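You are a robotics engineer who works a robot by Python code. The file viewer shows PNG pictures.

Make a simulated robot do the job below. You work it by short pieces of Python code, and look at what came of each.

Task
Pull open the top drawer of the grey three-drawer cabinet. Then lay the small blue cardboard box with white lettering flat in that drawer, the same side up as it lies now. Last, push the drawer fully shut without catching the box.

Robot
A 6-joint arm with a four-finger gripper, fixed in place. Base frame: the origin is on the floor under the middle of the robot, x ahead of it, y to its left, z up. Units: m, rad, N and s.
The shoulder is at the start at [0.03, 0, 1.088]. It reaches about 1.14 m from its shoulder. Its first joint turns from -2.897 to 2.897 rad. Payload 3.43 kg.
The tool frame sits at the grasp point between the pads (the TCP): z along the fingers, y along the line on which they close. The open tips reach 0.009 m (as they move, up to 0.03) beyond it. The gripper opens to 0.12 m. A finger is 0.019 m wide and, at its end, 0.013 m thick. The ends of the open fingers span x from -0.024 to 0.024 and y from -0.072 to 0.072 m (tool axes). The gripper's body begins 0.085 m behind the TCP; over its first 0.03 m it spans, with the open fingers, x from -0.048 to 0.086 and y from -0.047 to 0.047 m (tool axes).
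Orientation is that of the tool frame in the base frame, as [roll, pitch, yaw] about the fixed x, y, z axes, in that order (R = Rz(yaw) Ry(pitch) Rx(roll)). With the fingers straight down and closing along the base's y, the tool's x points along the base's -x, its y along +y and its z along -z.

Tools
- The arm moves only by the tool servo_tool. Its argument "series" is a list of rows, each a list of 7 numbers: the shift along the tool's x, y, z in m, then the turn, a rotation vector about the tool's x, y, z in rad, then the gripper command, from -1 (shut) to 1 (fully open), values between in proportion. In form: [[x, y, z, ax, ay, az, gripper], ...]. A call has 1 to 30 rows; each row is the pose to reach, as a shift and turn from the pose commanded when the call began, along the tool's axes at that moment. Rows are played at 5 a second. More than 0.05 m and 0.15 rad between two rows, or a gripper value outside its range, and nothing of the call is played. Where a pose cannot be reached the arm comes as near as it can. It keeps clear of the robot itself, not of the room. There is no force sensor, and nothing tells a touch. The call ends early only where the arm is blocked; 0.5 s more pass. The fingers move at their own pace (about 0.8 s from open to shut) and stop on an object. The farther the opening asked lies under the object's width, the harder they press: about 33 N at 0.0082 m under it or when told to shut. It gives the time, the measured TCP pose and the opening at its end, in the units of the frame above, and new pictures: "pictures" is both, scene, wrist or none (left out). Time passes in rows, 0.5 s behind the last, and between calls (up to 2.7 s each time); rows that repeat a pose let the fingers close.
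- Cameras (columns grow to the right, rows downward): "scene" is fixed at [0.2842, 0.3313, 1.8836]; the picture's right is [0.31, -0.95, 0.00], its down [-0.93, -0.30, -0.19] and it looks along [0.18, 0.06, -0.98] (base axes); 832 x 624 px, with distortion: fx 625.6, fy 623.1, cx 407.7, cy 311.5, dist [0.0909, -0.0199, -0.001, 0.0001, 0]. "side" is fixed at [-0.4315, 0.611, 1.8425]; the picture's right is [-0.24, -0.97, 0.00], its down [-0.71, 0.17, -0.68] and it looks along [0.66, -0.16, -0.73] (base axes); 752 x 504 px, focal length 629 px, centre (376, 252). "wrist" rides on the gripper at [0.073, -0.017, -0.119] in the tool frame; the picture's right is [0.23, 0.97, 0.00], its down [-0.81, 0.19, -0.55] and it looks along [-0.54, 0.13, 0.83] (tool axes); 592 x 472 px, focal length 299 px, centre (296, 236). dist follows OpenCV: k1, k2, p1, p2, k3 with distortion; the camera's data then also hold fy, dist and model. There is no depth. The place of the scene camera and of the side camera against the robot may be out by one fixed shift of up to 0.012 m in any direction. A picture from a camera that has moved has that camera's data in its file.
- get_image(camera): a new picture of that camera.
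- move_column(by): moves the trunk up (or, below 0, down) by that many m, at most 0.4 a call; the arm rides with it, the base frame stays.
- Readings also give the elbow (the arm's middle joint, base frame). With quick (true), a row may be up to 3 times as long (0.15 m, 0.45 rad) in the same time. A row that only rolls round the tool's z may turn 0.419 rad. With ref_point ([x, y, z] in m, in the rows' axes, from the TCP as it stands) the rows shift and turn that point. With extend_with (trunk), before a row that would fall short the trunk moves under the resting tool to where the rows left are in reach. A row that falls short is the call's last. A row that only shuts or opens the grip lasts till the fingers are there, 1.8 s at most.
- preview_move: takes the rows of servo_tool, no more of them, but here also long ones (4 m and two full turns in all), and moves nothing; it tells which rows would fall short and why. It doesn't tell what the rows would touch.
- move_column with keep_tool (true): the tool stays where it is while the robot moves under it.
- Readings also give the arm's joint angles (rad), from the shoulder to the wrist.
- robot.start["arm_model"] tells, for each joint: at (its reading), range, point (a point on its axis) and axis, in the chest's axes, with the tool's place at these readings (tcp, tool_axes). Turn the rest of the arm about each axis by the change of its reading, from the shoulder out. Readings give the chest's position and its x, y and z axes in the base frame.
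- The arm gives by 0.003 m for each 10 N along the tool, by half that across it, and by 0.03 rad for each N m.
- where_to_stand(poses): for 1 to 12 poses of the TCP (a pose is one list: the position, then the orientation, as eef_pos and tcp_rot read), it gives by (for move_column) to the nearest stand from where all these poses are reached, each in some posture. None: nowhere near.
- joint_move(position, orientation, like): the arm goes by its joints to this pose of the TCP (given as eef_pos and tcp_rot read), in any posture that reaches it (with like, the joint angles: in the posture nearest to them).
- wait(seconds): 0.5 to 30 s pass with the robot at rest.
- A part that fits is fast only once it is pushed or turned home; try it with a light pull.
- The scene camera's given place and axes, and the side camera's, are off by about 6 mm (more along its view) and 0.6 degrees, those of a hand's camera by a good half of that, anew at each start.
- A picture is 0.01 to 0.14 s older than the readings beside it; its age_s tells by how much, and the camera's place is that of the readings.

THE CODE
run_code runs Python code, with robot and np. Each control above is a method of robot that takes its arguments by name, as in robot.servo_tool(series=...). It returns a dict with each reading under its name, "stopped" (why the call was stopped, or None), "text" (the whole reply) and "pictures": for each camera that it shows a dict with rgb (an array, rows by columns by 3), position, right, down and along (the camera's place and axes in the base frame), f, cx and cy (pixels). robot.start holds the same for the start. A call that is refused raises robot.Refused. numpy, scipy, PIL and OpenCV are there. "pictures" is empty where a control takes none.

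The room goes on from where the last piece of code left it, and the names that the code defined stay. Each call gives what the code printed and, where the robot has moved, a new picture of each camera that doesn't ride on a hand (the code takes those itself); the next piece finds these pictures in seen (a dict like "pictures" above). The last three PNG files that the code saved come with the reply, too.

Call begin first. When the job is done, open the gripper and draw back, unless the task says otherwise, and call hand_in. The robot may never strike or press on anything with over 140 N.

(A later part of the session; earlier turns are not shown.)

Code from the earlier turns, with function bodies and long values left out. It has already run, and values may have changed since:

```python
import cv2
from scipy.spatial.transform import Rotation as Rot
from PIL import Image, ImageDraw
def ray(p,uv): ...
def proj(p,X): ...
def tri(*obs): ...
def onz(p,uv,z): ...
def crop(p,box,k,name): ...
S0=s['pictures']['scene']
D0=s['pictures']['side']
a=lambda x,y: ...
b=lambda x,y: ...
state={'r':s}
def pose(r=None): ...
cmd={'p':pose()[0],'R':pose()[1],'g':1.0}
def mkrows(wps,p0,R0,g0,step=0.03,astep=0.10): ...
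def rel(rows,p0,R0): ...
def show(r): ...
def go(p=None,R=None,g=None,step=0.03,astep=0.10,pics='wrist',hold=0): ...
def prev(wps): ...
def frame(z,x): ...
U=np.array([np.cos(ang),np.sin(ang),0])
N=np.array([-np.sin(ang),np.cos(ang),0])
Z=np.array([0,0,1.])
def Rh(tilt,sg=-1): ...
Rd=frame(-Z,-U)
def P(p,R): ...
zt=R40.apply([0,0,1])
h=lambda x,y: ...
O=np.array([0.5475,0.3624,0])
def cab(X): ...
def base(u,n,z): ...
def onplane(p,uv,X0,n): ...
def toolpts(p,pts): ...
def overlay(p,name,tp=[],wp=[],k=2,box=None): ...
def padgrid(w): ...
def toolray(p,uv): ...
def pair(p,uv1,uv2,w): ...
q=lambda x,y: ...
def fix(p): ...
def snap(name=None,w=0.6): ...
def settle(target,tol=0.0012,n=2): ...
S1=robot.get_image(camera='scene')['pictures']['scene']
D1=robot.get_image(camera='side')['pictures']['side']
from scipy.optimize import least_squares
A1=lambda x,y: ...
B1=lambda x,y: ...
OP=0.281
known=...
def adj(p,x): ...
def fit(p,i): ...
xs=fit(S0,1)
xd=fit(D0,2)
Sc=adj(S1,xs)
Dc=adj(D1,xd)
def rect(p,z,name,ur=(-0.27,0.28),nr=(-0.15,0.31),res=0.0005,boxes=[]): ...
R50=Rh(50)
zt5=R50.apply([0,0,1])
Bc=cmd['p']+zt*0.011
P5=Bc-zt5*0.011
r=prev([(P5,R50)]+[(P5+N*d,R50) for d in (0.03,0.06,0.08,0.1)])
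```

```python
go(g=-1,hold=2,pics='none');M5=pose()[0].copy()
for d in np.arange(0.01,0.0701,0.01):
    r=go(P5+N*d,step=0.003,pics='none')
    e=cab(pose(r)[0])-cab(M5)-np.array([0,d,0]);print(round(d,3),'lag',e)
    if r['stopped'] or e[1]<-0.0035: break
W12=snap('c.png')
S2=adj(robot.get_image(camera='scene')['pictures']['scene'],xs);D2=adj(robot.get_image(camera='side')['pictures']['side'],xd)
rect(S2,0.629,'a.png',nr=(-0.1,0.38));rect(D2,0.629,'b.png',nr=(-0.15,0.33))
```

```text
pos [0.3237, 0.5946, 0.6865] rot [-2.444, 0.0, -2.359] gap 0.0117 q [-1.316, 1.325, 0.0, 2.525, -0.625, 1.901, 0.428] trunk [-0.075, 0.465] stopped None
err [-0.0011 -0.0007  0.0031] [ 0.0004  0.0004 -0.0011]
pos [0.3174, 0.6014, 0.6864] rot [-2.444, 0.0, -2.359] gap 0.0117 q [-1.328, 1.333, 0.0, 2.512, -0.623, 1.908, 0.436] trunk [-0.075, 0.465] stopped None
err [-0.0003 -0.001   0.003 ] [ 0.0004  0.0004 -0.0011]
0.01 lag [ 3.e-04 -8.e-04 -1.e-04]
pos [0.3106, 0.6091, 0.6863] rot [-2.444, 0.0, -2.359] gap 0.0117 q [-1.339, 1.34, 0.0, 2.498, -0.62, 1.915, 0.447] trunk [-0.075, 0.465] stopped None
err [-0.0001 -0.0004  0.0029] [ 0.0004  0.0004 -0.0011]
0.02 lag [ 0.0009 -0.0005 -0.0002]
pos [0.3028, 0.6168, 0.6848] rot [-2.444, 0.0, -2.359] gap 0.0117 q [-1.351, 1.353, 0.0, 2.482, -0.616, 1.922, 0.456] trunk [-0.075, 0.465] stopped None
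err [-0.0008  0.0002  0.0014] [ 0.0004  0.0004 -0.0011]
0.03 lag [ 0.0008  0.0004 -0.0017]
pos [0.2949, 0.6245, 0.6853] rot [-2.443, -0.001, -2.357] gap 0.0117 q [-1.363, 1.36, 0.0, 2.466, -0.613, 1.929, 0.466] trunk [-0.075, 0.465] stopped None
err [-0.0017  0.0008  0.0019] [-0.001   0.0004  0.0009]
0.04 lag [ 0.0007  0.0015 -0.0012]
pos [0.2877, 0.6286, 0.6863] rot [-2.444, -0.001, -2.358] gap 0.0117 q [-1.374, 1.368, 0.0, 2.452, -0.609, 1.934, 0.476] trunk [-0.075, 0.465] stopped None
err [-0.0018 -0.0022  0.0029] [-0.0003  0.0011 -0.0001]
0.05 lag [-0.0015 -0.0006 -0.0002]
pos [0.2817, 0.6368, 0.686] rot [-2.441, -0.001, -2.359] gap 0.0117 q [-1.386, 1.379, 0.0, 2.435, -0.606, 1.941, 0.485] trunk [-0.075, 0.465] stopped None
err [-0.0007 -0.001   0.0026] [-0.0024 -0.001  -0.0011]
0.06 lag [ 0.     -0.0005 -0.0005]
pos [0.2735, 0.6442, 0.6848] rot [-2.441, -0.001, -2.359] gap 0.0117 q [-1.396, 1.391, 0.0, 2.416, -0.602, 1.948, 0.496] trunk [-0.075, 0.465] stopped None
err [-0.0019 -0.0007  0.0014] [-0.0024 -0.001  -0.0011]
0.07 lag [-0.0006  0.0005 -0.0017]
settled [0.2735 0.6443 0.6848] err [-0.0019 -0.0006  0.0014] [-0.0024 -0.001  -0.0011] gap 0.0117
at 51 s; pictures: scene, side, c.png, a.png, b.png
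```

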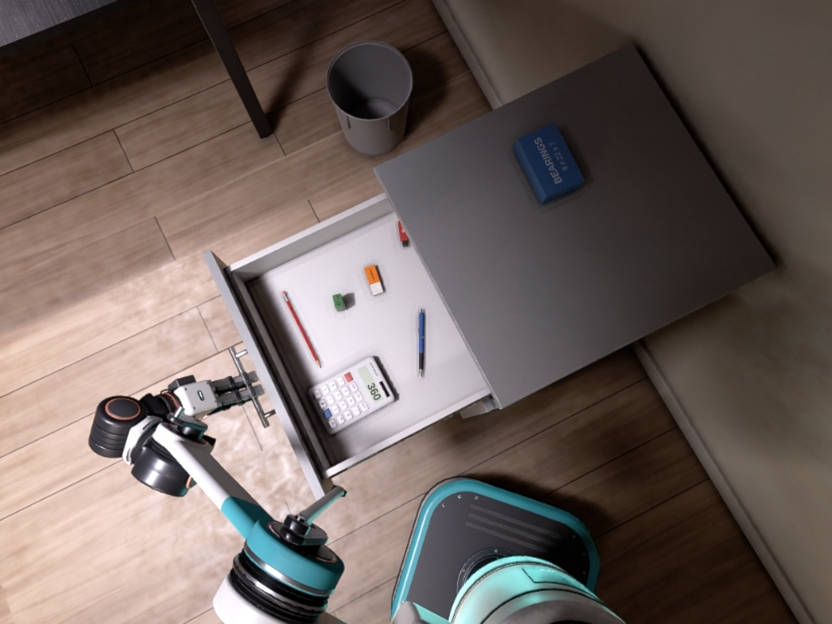

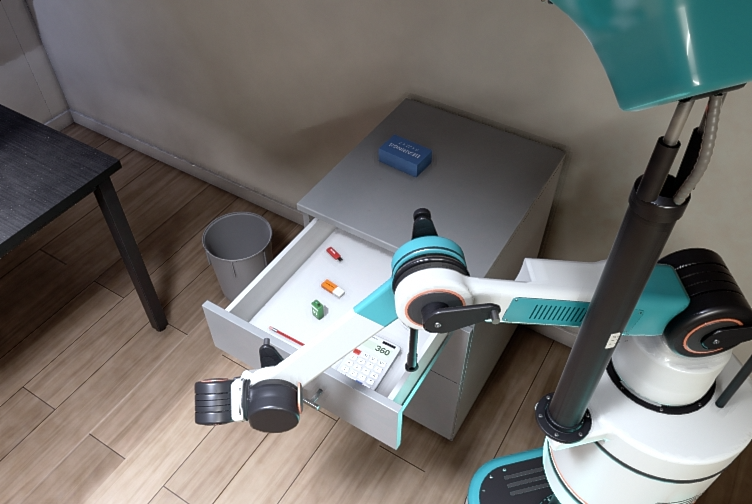

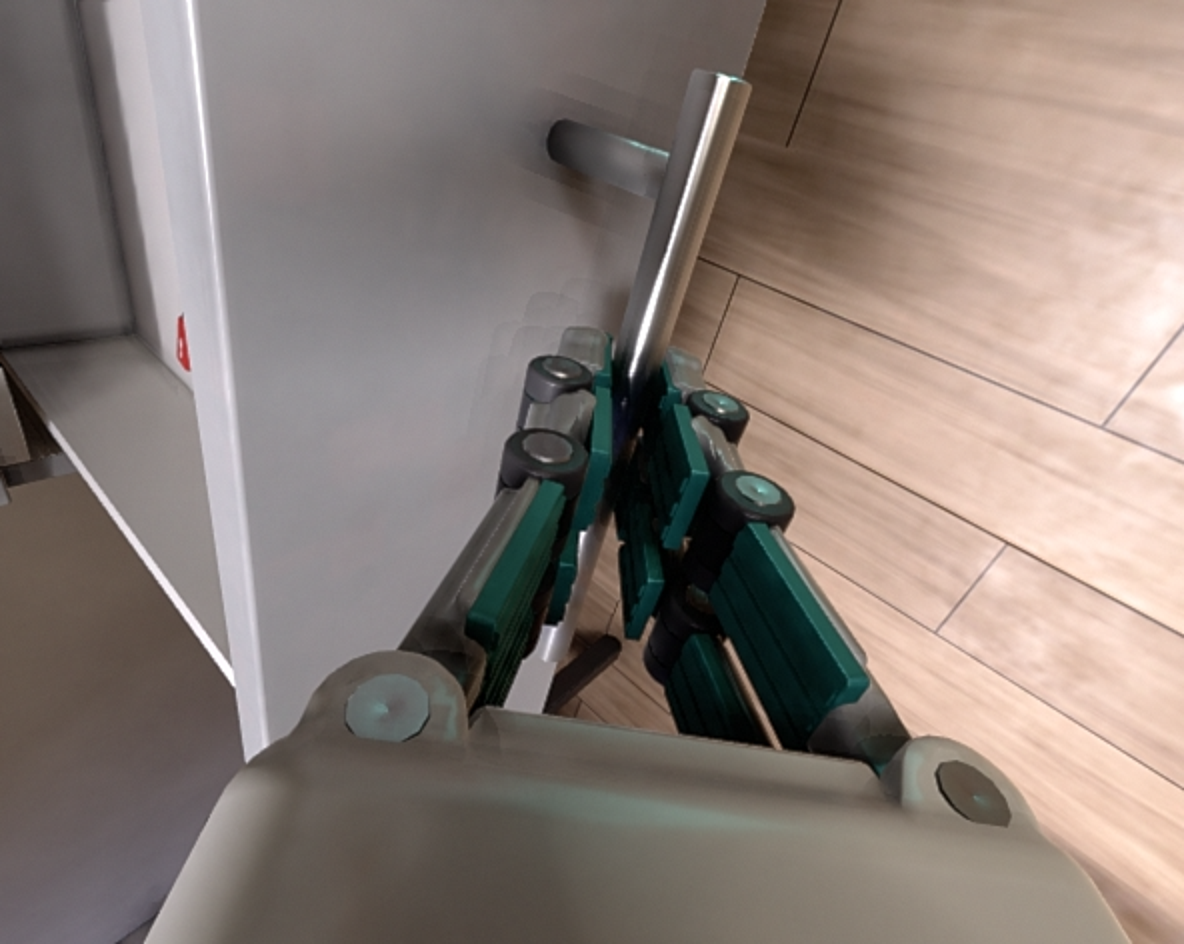

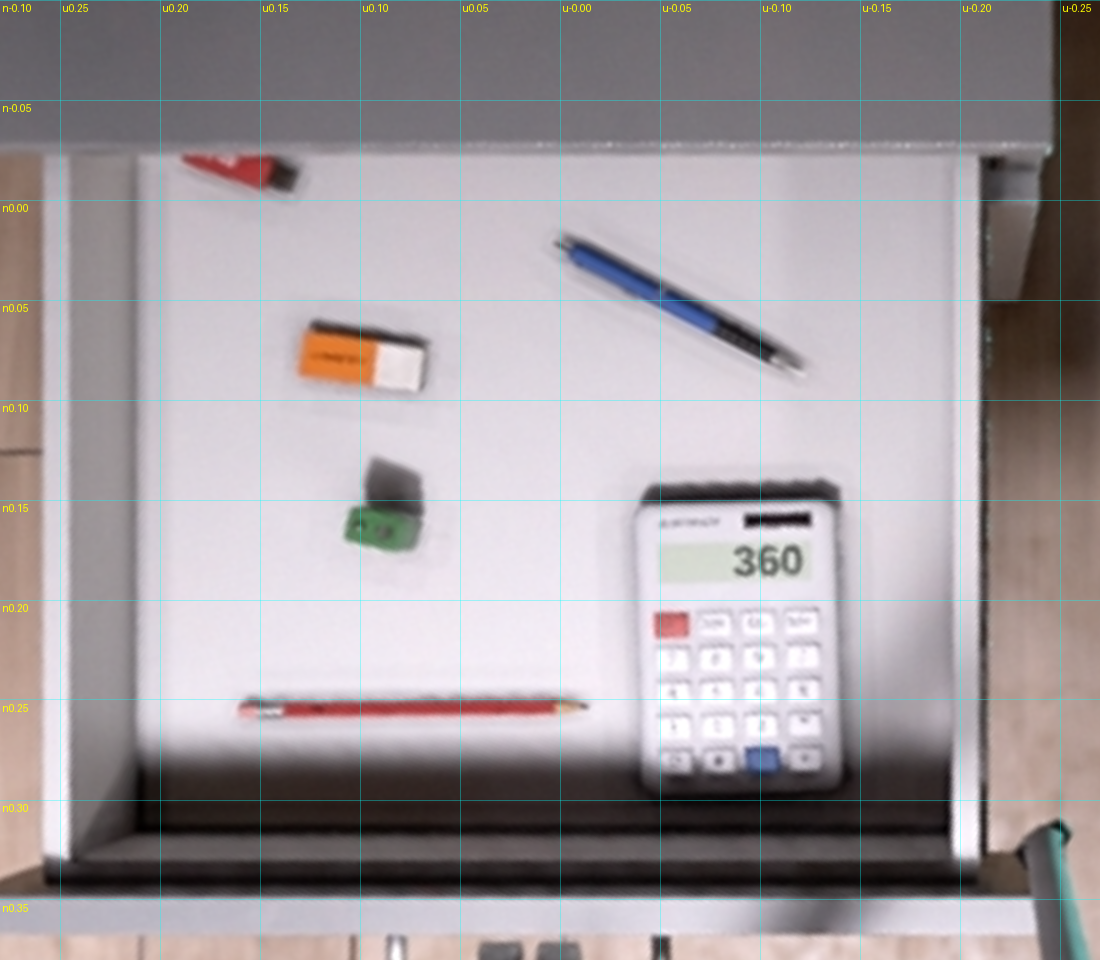

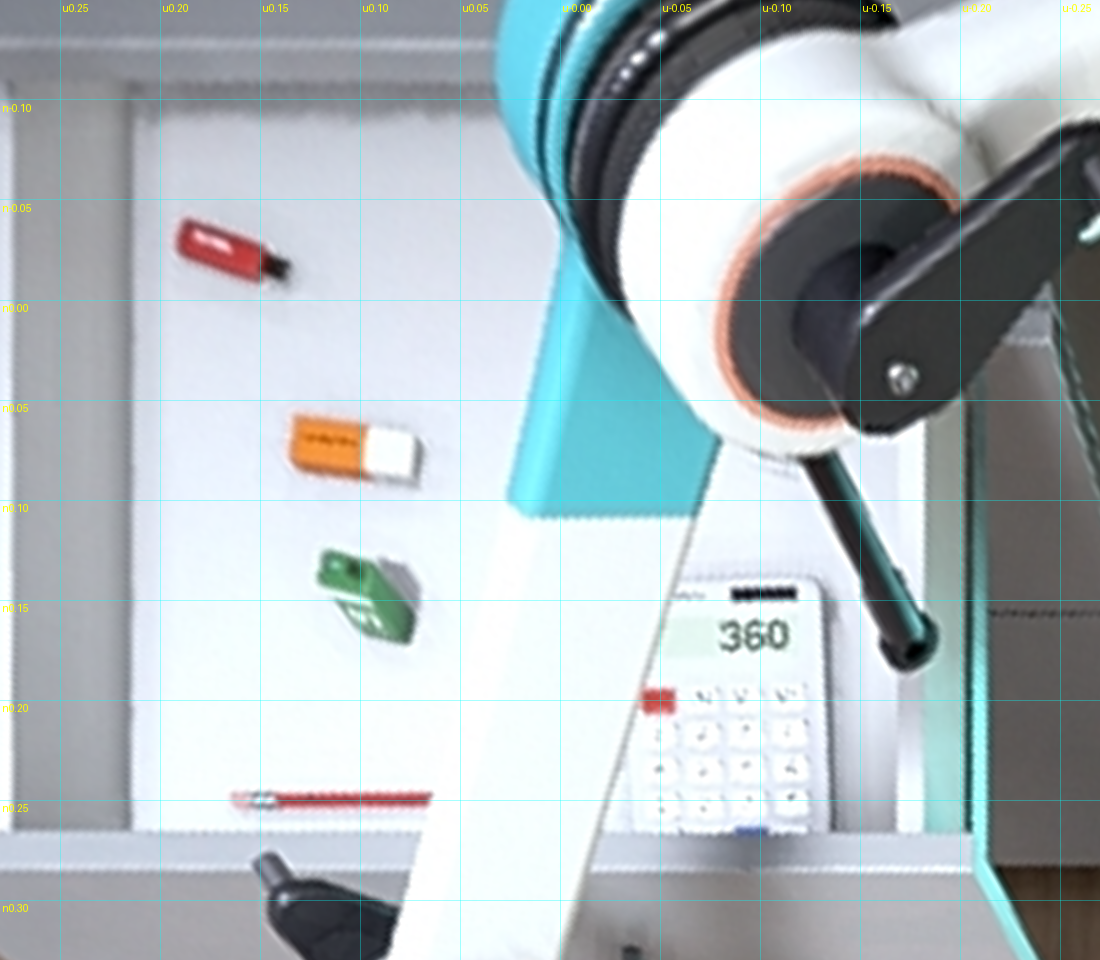

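```python
Pgrip=cmd['p'].copy();Mgrip=pose()[0].copy()
go(g=-0.58,hold=2,pics='none')
go(cmd['p']-zt5*0.06,step=0.012,pics='none')
RN=frame(-Z,N)
way=[(base(0.007,0.40,0.83),R50),(base(0.014,0.25,0.88),Rd),(base(0.014,0.14,0.87),RN)]
prev(way+[(base(0.014,0.113,0.80),RN),(base(0.014,0.113,0.66),RN)])
```

```text
pos [0.2735, 0.6469, 0.6846] rot [-2.441, -0.002, -2.359] gap 0.0254 q [-1.396, 1.395, 0.0, 2.412, -0.602, 1.948, 0.496] trunk [-0.075, 0.465] stopped None
err [-0.0019  0.002   0.0012] [-0.0032 -0.0003 -0.0011]
pos [0.247, 0.6725, 0.7303] rot [-2.441, -0.002, -2.359] gap 0.0254 q [-1.435, 1.342, 0.0, 2.32, -0.588, 1.97, 0.531] trunk [-0.075, 0.465] stopped None
err [-0.0012  0.0002  0.0009] [-0.0032 -0.0003 -0.0011]
every row is in reach
at 53 s; pictures: scene, side
```

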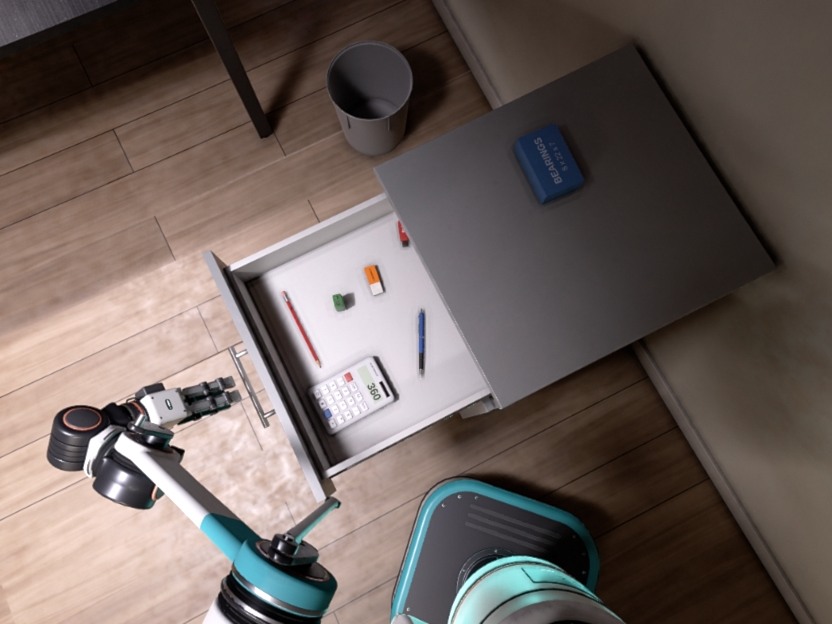

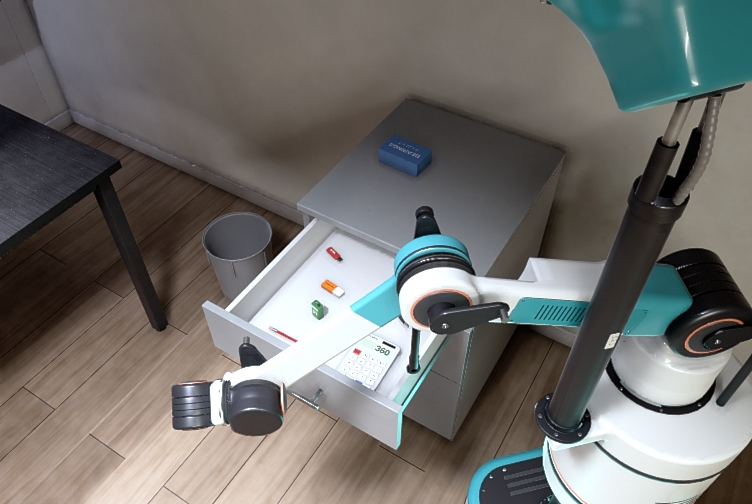

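```python
go(*way[0],pics='none');go(*way[1],g=1,pics='none')
go(base(0.014,0.20,0.84),RN,pics='none');V1=snap('a.png')
go(base(-0.06,0.15,0.80),RN,pics='none');V2=snap('b.png')
go(base(0.014,0.125,0.77),RN,pics='none');V3=snap('c.png')
```

```text
pos [0.2693, 0.6508, 0.8296] rot [-2.444, -0.001, -2.359] gap 0.0254 q [-1.405, 1.122, 0.0, 2.272, -0.597, 1.951, 0.503] trunk [-0.075, 0.465] stopped None
err [-0.0008  0.0001 -0.0004] [-0.0003  0.0011 -0.0011]
pos [0.3805, 0.5482, 0.8825] rot [3.137, 0.008, -2.356] gap 0.1201 q [-1.002, 0.717, 0.0, 2.361, 0.003, 1.559, 0.215] trunk [-0.075, 0.465] stopped None
err [-0.0004 -0.0012  0.0025] [ 0.0089 -0.0024  0.002 ]
pos [0.4147, 0.5141, 0.8402] rot [3.138, -0.001, 2.352] gap 0.1201 q [-0.929, 0.782, 0.0, 2.456, 0.0, 1.564, 1.717] trunk [-0.075, 0.465] stopped None
err [-0.0015  0.0001  0.0002] [ 0.0032 -0.0018 -0.0025]
settled [0.4146 0.514  0.8404] err [-0.0016  0.      0.0004] [ 0.0025 -0.0011  0.0015] gap 0.1201
pos [0.3968, 0.4255, 0.7988] rot [3.134, -0.003, 2.354] gap 0.1201 q [-0.857, 0.761, 0.0, 2.683, 0.002, 1.56, 1.644] trunk [-0.075, 0.465] stopped None
err [-0.0023 -0.0008 -0.0012] [ 0.0075 -0.0033 -0.0005]
settled [0.3969 0.4257 0.7989] err [-0.0022 -0.0006 -0.0011] [ 0.0032 -0.0018  0.0005] gap 0.1201
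pos [0.4694, 0.4606, 0.7711] rot [3.141, 0.0, 2.355] gap 0.1201 q [-0.808, 0.913, 0.0, 2.587, 0.002, 1.566, 1.593] trunk [-0.075, 0.465] stopped None
err [ 0.0002 -0.0002  0.0011] [ 0.0004 -0.0004  0.0006]
settled [0.469  0.4605 0.7712] err [-0.0002 -0.0003  0.0012] [ 0.0032 -0.0018  0.0005] gap 0.1201
at 64 s; pictures: scene, side, a.png, b.png, c.png
```

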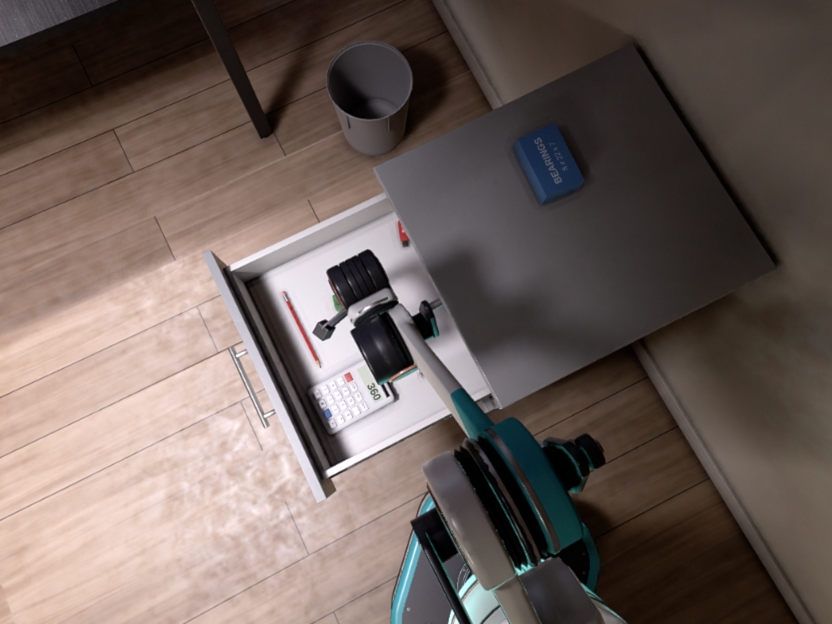

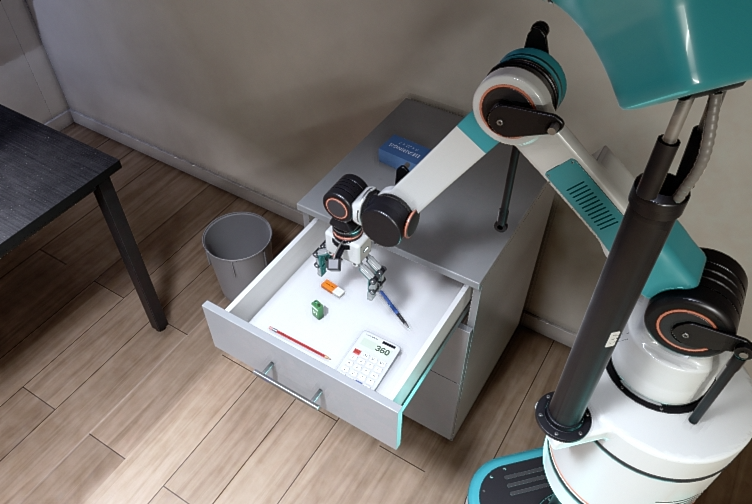

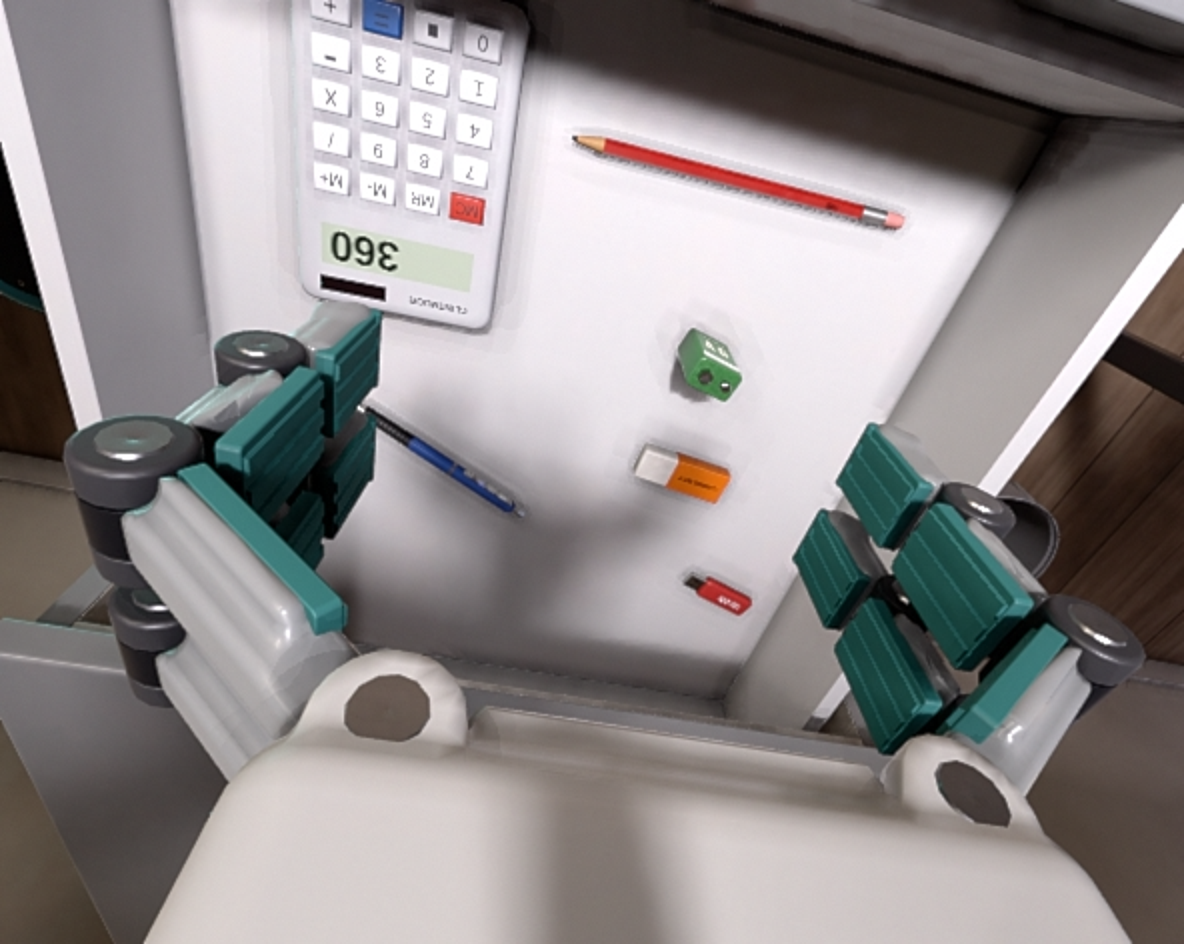

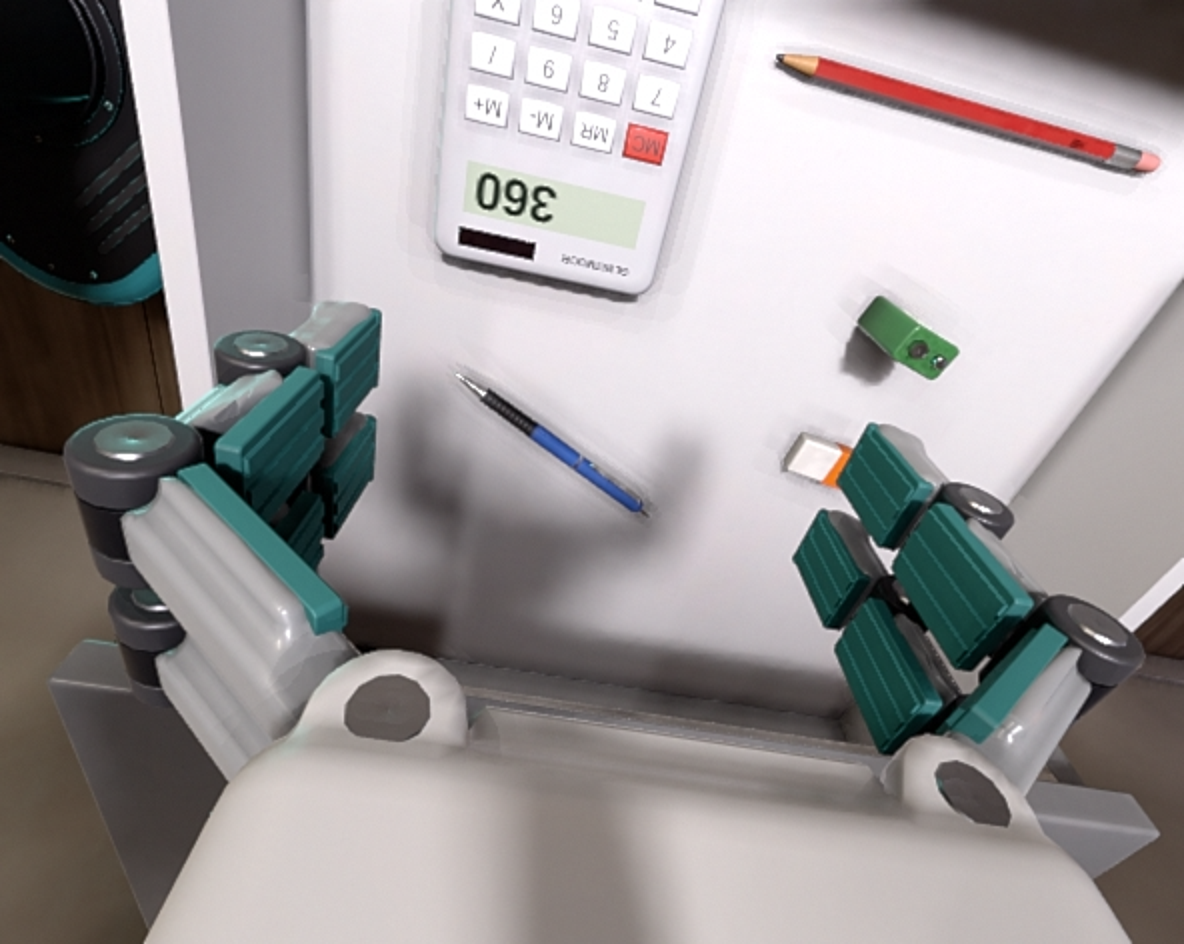

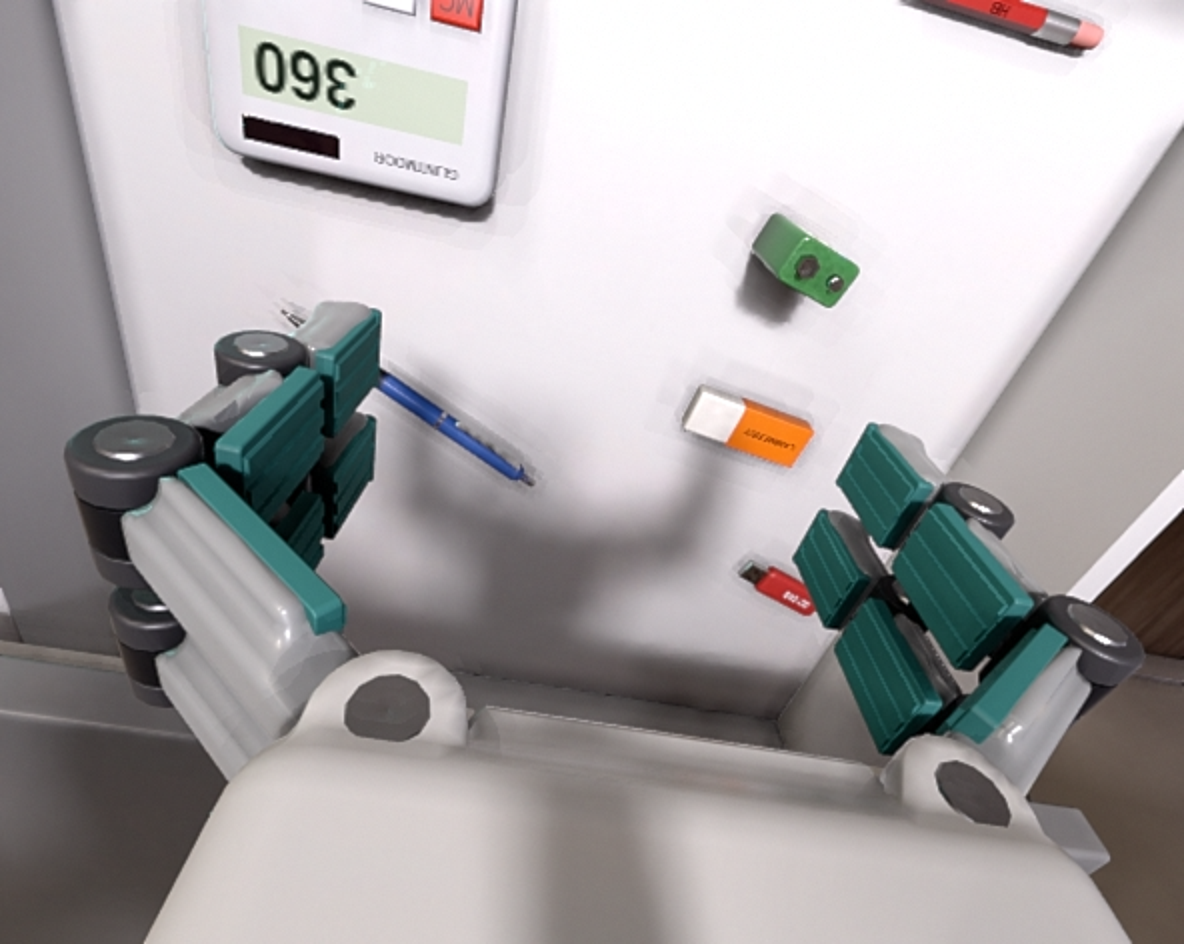

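```python
for nm,obs in [('pencil tip',[(V1,(573,139)),(V2,(777,59))]),('pencil end',[(V1,(904,220)),(V2,(1159,163)),(V3,(1102,36))]),('pen end',[(V1,(523,515)),(V2,(648,516)),(V3,(533,484))]),('pen tip',[(V2,(457,375)),(V3,(282,311))]),
 ('calc solar corner',[(V1,(384,301)),(V2,(533,260)),(V3,(338,160))]),('calc corner',[(V1,(486,326)),(V2,(647,289)),(V3,(488,202))]),('battery + terminal',[(V1,(707,377)),(V2,(919,350)),(V3,(808,266))]),('battery base corner',[(V1,(693,328)),(V2,(878,295)),(V3,(775,213))]),('eraser corner',[(V1,(634,472)),(V2,(787,469)),(V3,(685,427))]),('back floor corner',[(V1,(724,700)),(V3,(778,718))])]:
    X=tri(*[(p,h(*uv)) for p,uv in obs]);print(nm,cab(X[0]),X[1])
rect(V1,0.629,'a.png',ur=(-0.16,0.2),nr=(-0.02,0.3),res=0.0004,boxes=[[(0.014+i*0.036,0.114+j*0.0585) for i,j in((1,1),(1,-1),(-1,-1),(-1,1))]])
go(base(0.014,0.14,0.90),RN,pics='none')
way=[(base(0.02,-0.02,0.92),Rd),(base(0.09,-0.285,0.92),Rd)]
prev(way+[(base(0.106,-0.285,0.80),Rd)])
```

```text
pencil tip [-0.0137  0.2505  0.6321] [0.0007, 0.0007]
pencil end [0.16   0.2536 0.6347] [0.0005, 0.0009, 0.0009]
pen end [0.0016 0.0152 0.6277] [0.0004, 0.0008, 0.0005]
pen tip [-0.124   0.0837  0.6299] [0.0003, 0.0003]
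calc solar corner [-0.0948  0.1543  0.6449] [0.0003, 0.0006, 0.0004]
calc corner [-0.0402  0.1522  0.6412] [0.0008, 0.0011, 0.0007]
battery + terminal [0.0775 0.1639 0.6753] [0.0002, 0.0003, 0.0004]
battery base corner [0.0744 0.1724 0.6271] [0.0003, 0.0006, 0.0003]
eraser corner [0.0665 0.0728 0.6371] [0.0013, 0.0009, 0.0005]
back floor corner [ 0.211  -0.1466  0.6297] [0.0004, 0.0004]
pos [0.4567, 0.4695, 0.8972] rot [3.138, -0.001, 2.355] gap 0.1201 q [-0.833, 0.67, 0.0, 2.354, 0.0, 1.564, 1.618] trunk [-0.075, 0.465] stopped None
err [-0.0019 -0.0019 -0.0028] [ 0.0032 -0.0018  0.0005]
every row is in reach
at 65 s; pictures: scene, side, a.png
```

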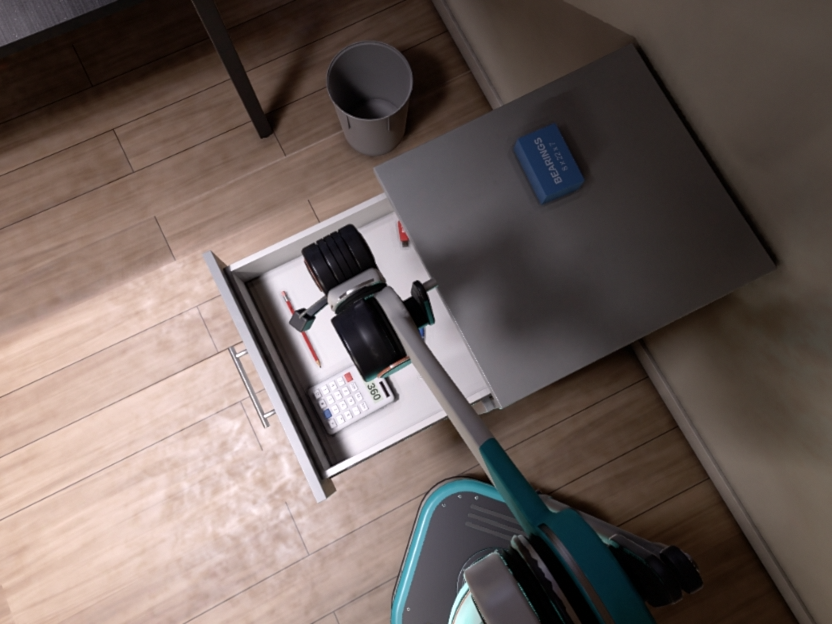

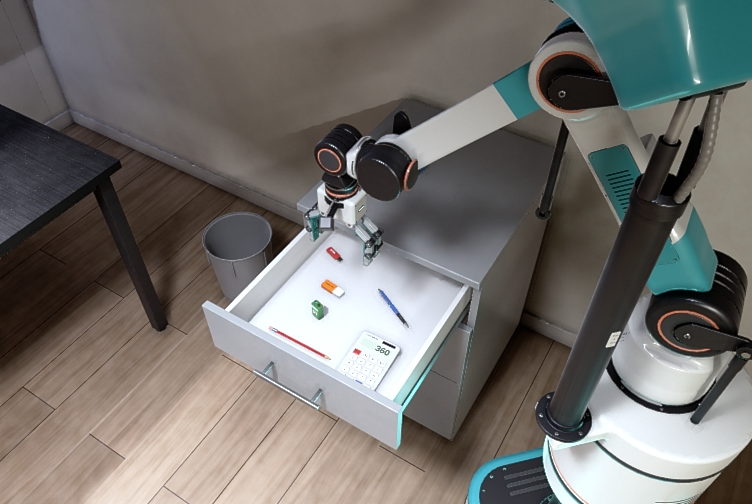

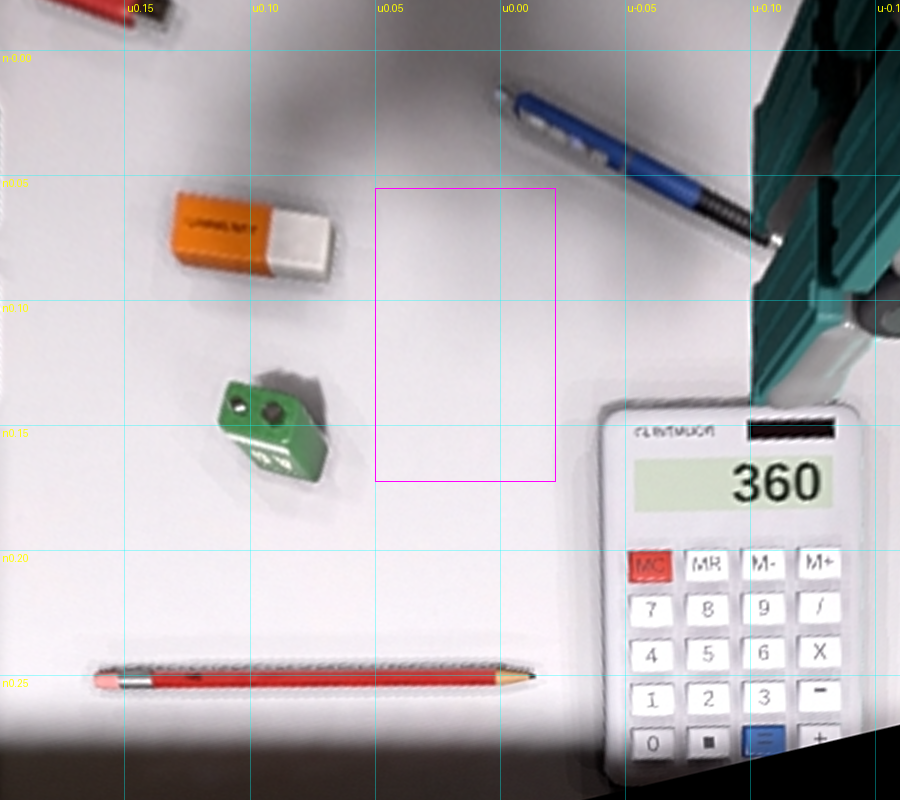

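```python
go(*way[0],pics='none')
go(base(0.06,-0.22,0.91),Rd,pics='none');X1=snap('a.png')
go(base(0.15,-0.285,0.90),Rd,pics='none');X2=snap('b.png')
go(base(0.106,-0.285,0.87),Rd,pics='none');X3=snap('c.png')
```

```text
pos [0.575, 0.3599, 0.9209] rot [3.139, 0.0, -2.353] gap 0.1201 q [-0.583, 0.663, 0.0, 2.278, 0.003, 1.567, -0.202] trunk [-0.075, 0.465] stopped None
err [-0.0008 -0.0025  0.0009] [0.0018 0.0018 0.0049]
pos [0.7457, 0.2494, 0.9112] rot [3.14, 0.001, -2.358] gap 0.1201 q [-0.335, 0.885, 0.0, 2.1, 0.002, 1.567, -0.449] trunk [-0.075, 0.465] stopped None
err [0.0004 0.0005 0.0012] [ 0.0018  0.0004 -0.0001]
settled [0.7458 0.2493 0.911 ] err [0.0005 0.0004 0.001 ] [ 0.0003 -0.0011 -0.0011] gap 0.1201
pos [0.8536, 0.2673, 0.8978] rot [3.139, -0.004, -2.361] gap 0.1201 q [-0.312, 1.199, 0.0, 1.815, 0.002, 1.569, -0.469] trunk [-0.075, 0.465] stopped None
err [-0.0013  0.0009 -0.0022] [-0.001   0.0047 -0.0031]
settled [0.8535 0.2676 0.8977] err [-0.0014  0.0012 -0.0023] [-0.0004 -0.0004 -0.0001] gap 0.1201
pos [0.8209, 0.2355, 0.8703] rot [-3.141, 0.002, -2.358] gap 0.1201 q [-0.288, 1.101, 0.0, 2.0, 0.002, 1.566, -0.494] trunk [-0.075, 0.465] stopped None
err [-0.0029  0.0002  0.0003] [ 0.001  -0.0018 -0.0001]
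settled [0.821  0.2355 0.8704] err [-0.0028  0.0002  0.0004] [-0.0004 -0.0004 -0.0001] gap 0.1201
at 75 s; pictures: scene, side, a.png, b.png, c.png
```

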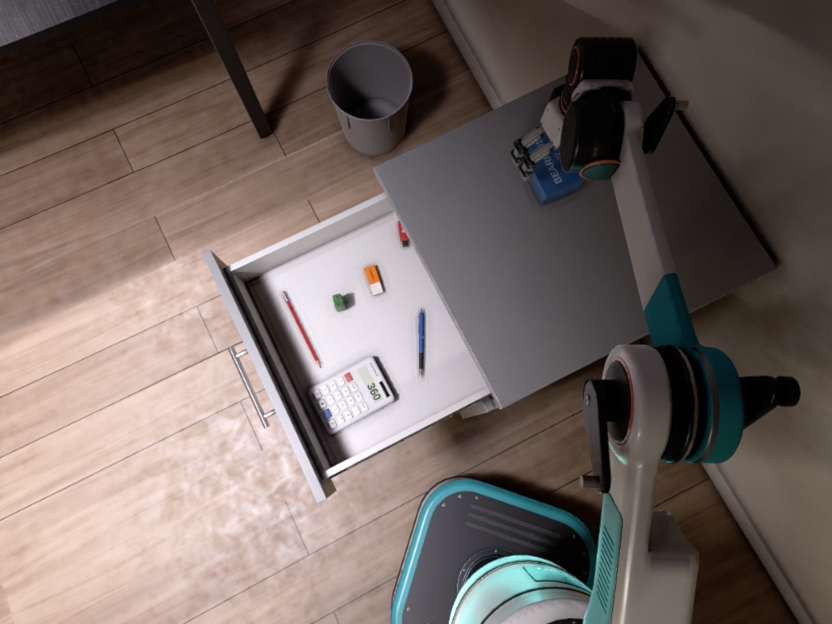

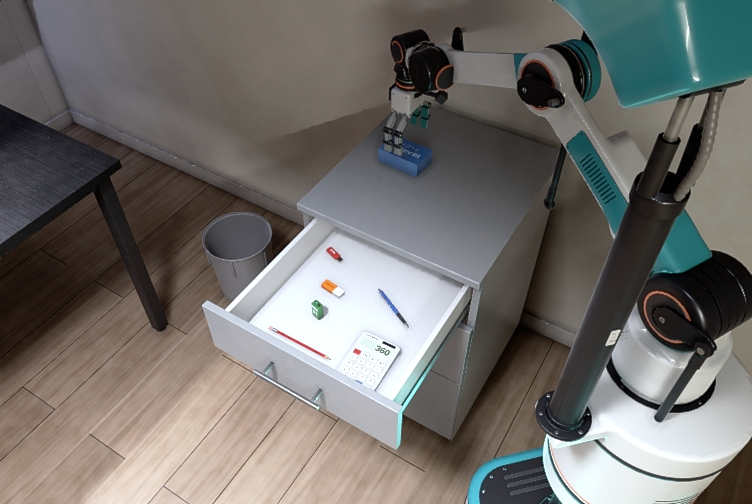

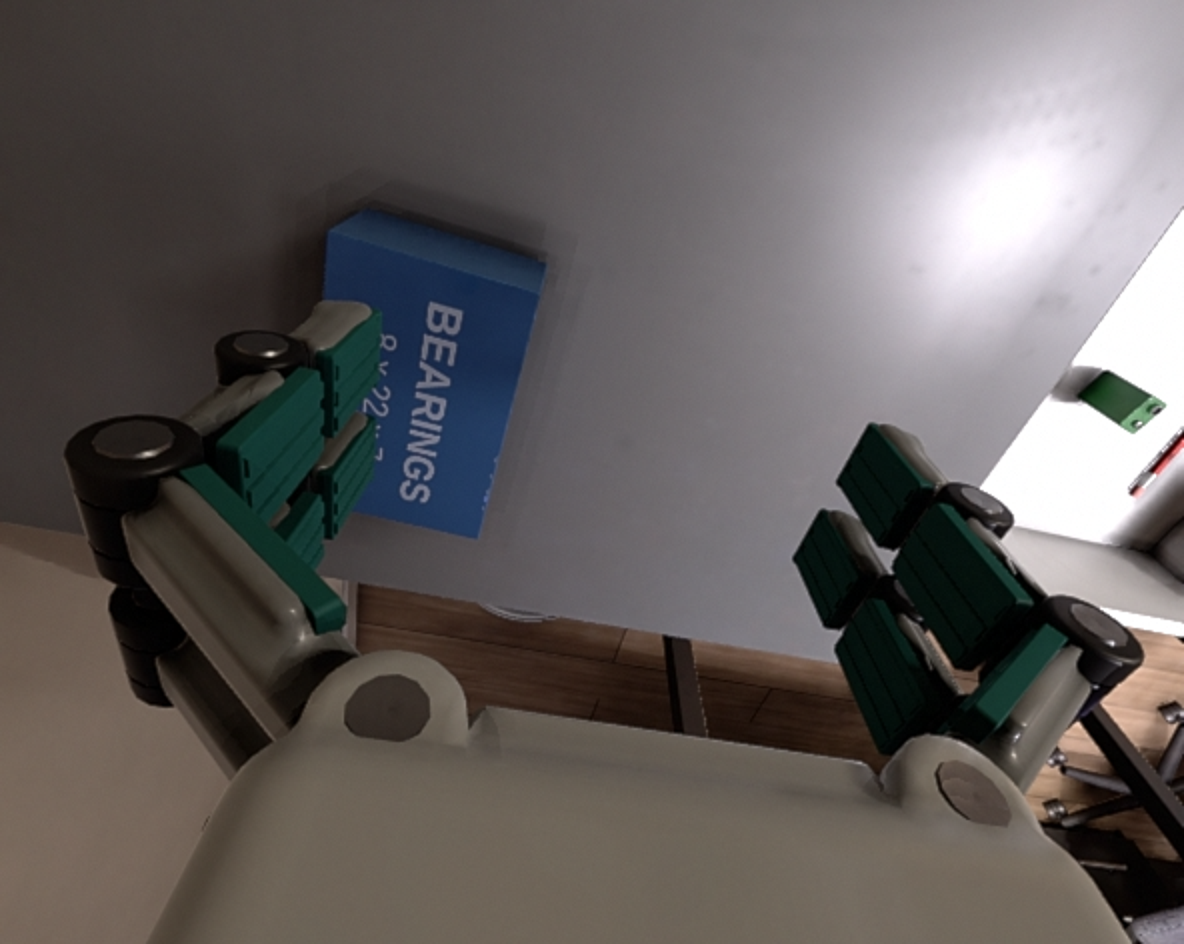

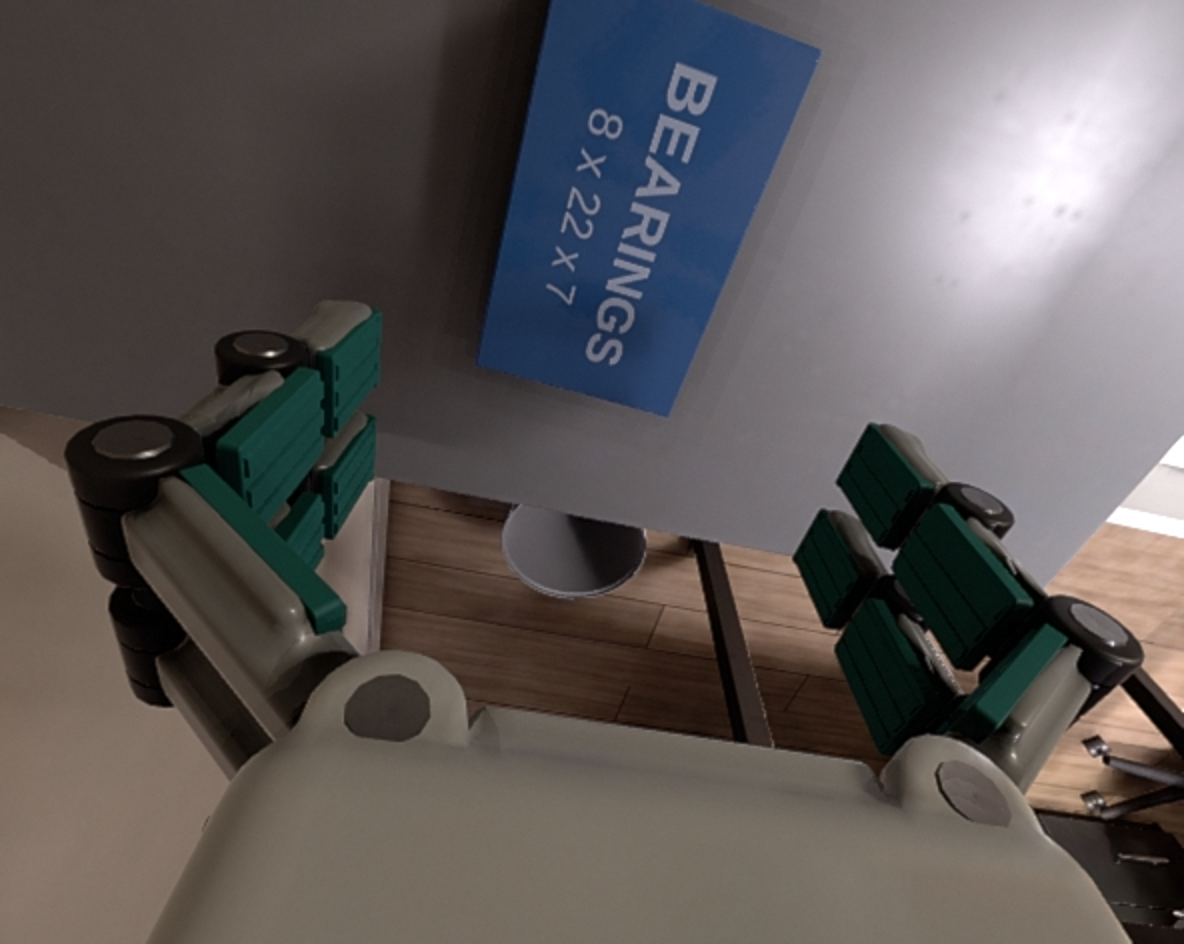

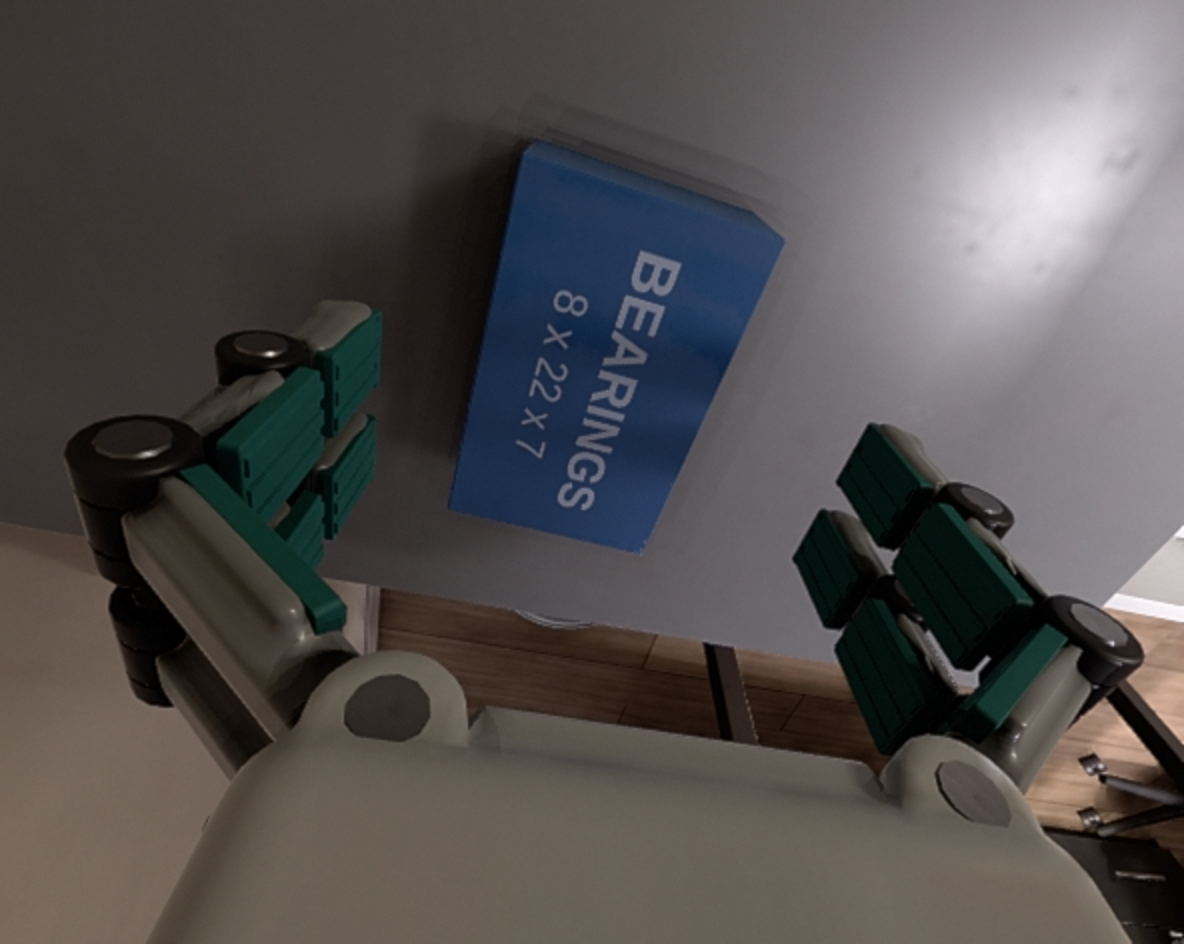

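```python
C={}
for nm,obs in [('nf',[(X1,(539,294)),(X2,(821,51)),(X3,(784,239))]),('nb',[(X1,(328,233)),(X3,(523,154))]),('ff',[(X1,(477,538)),(X2,(668,416)),(X3,(641,553))]),('fb',[(X2,(478,365)),(X3,(448,509))]),('nf bot',[(X1,(546,263)),(X3,(750,210))]),('nb bot',[(X1,(367,209)),(X3,(536,140))])]:
    X=tri(*[(p,h(*uv)) for p,uv in obs]);C[nm]=cab(X[0]);print(nm,C[nm],X[1])
for z in (0.817,0.819):
    c=np.array([cab(onz(X3,h(*uv),z)) for uv in [(784,239),(523,154),(448,509),(641,553)]]);print(c,c.mean(0))
    l=(c[3]-c[0]+c[2]-c[1])/2;w=(c[0]-c[1]+c[3]-c[2])/2;print(np.linalg.norm(l),np.linalg.norm(w),np.degrees(np.arctan2(l[1],l[0])),np.degrees(np.arctan2(w[1],w[0]))-90)
```

```text
nf [ 0.0517 -0.2453  0.8201] [0.0004, 0.0005, 0.0008]
nb [ 0.0468 -0.3181  0.8232] [0.0003, 0.0003]
ff [ 0.1701 -0.2527  0.8199] [0.0005, 0.0005, 0.0008]
fb [ 0.1684 -0.3262  0.8156] [0.0003, 0.0003]
nf bot [ 0.0511 -0.246   0.7802] [0.0004, 0.0004]
nb bot [ 0.0469 -0.3182  0.7812] [0.0001, 0.0001]
[[ 0.0514 -0.2445  0.817 ]
 [ 0.0473 -0.3188  0.817 ]
 [ 0.1672 -0.3263  0.817 ]
 [ 0.1716 -0.2518  0.817 ]] [ 0.109375 -0.28535   0.817   ]
0.12027785540156592 0.07452128890458079 -3.5273052218383483 -3.269391353240863
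[[ 0.0511 -0.2452  0.819 ]
 [ 0.047  -0.3186  0.819 ]
 [ 0.1656 -0.3261  0.819 ]
 [ 0.1699 -0.2525  0.819 ]] [ 0.1084 -0.2856  0.819 ]
0.11893044185573348 0.07361990220042403 -3.567318989645388 -3.270487923183552
at 75 s; pictures: none, as the robot has not moved
```

```python
yb=np.radians(-3.5);Ub=U*np.cos(yb)+N*np.sin(yb)
Rb=frame(-Z,-Ub);Bx=base(0.108,-0.2856,0.822)
go(Bx+Z*0.04,Rb,g=0.75,step=0.01,pics='none');settle(Bx+Z*0.04)
go(cmd['p']-Z*0.04,step=0.008,pics='none');settle(Bx)
X4=snap('a.png')
c=np.array([base(*v) for v in [(0.0511,-0.2452,0.8195),(0.047,-0.3186,0.8195),(0.1656,-0.3261,0.8195),(0.1699,-0.2525,0.8195)]])
pm,Rm=X4['pose'];print(Rm.inv().apply(c-pm).round(4))
overlay(X4,'a.png',padgrid(state['r']['finger_gap']),c)
```

```text
pos [0.8234, 0.2357, 0.8628] rot [-3.142, -0.002, -2.422] gap 0.1048 q [-0.29, 1.115, 0.0, 2.002, 0.0, 1.567, -0.429] trunk [-0.075, 0.465] stopped None
err [-0.0022 -0.0006  0.0008] [-0.001   0.0018 -0.003 ]
pos [0.8248, 0.2379, 0.8619] rot [-3.142, -0.002, -2.42] gap 0.1048 q [-0.29, 1.124, 0.0, 1.997, 0.0, 1.569, -0.431] trunk [-0.075, 0.465] stopped None
err [-0.0028  0.0009  0.0006] [-0.001   0.0018 -0.001 ]
pos [0.8263, 0.2342, 0.8617] rot [-3.142, -0.002, -2.422] gap 0.1048 q [-0.286, 1.127, 0.0, 1.993, 0.0, 1.567, -0.435] trunk [-0.075, 0.465] stopped None
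err [-0.0022 -0.0012  0.0003] [-0.001   0.0018 -0.003 ]
pos [0.8281, 0.2344, 0.8203] rot [-3.142, -0.002, -2.42] gap 0.1048 q [-0.286, 1.187, 0.0, 2.046, 0.0, 1.567, -0.435] trunk [-0.075, 0.465] stopped None
err [-0.0004 -0.001  -0.0011] [-0.001   0.0018 -0.001 ]
pos [0.8255, 0.236, 0.8229] rot [-3.142, -0.002, -2.42] gap 0.1048 q [-0.29, 1.18, 0.0, 2.049, 0.0, 1.567, -0.431] trunk [-0.075, 0.465] stopped None
err [-0.0005 -0.0013 -0.0002] [-0.001   0.0018 -0.001 ]
settled [0.8255 0.236  0.8229] err [-0.0005 -0.0013 -0.0002] [-0.001   0.0018 -0.001 ] gap 0.1048
[[ 0.059   0.037   0.0035]
 [ 0.0585 -0.0365  0.0035]
 [-0.0603 -0.0367  0.0033]
 [-0.06    0.0371  0.0033]]
at 82 s; pictures: scene, side, a.png
```

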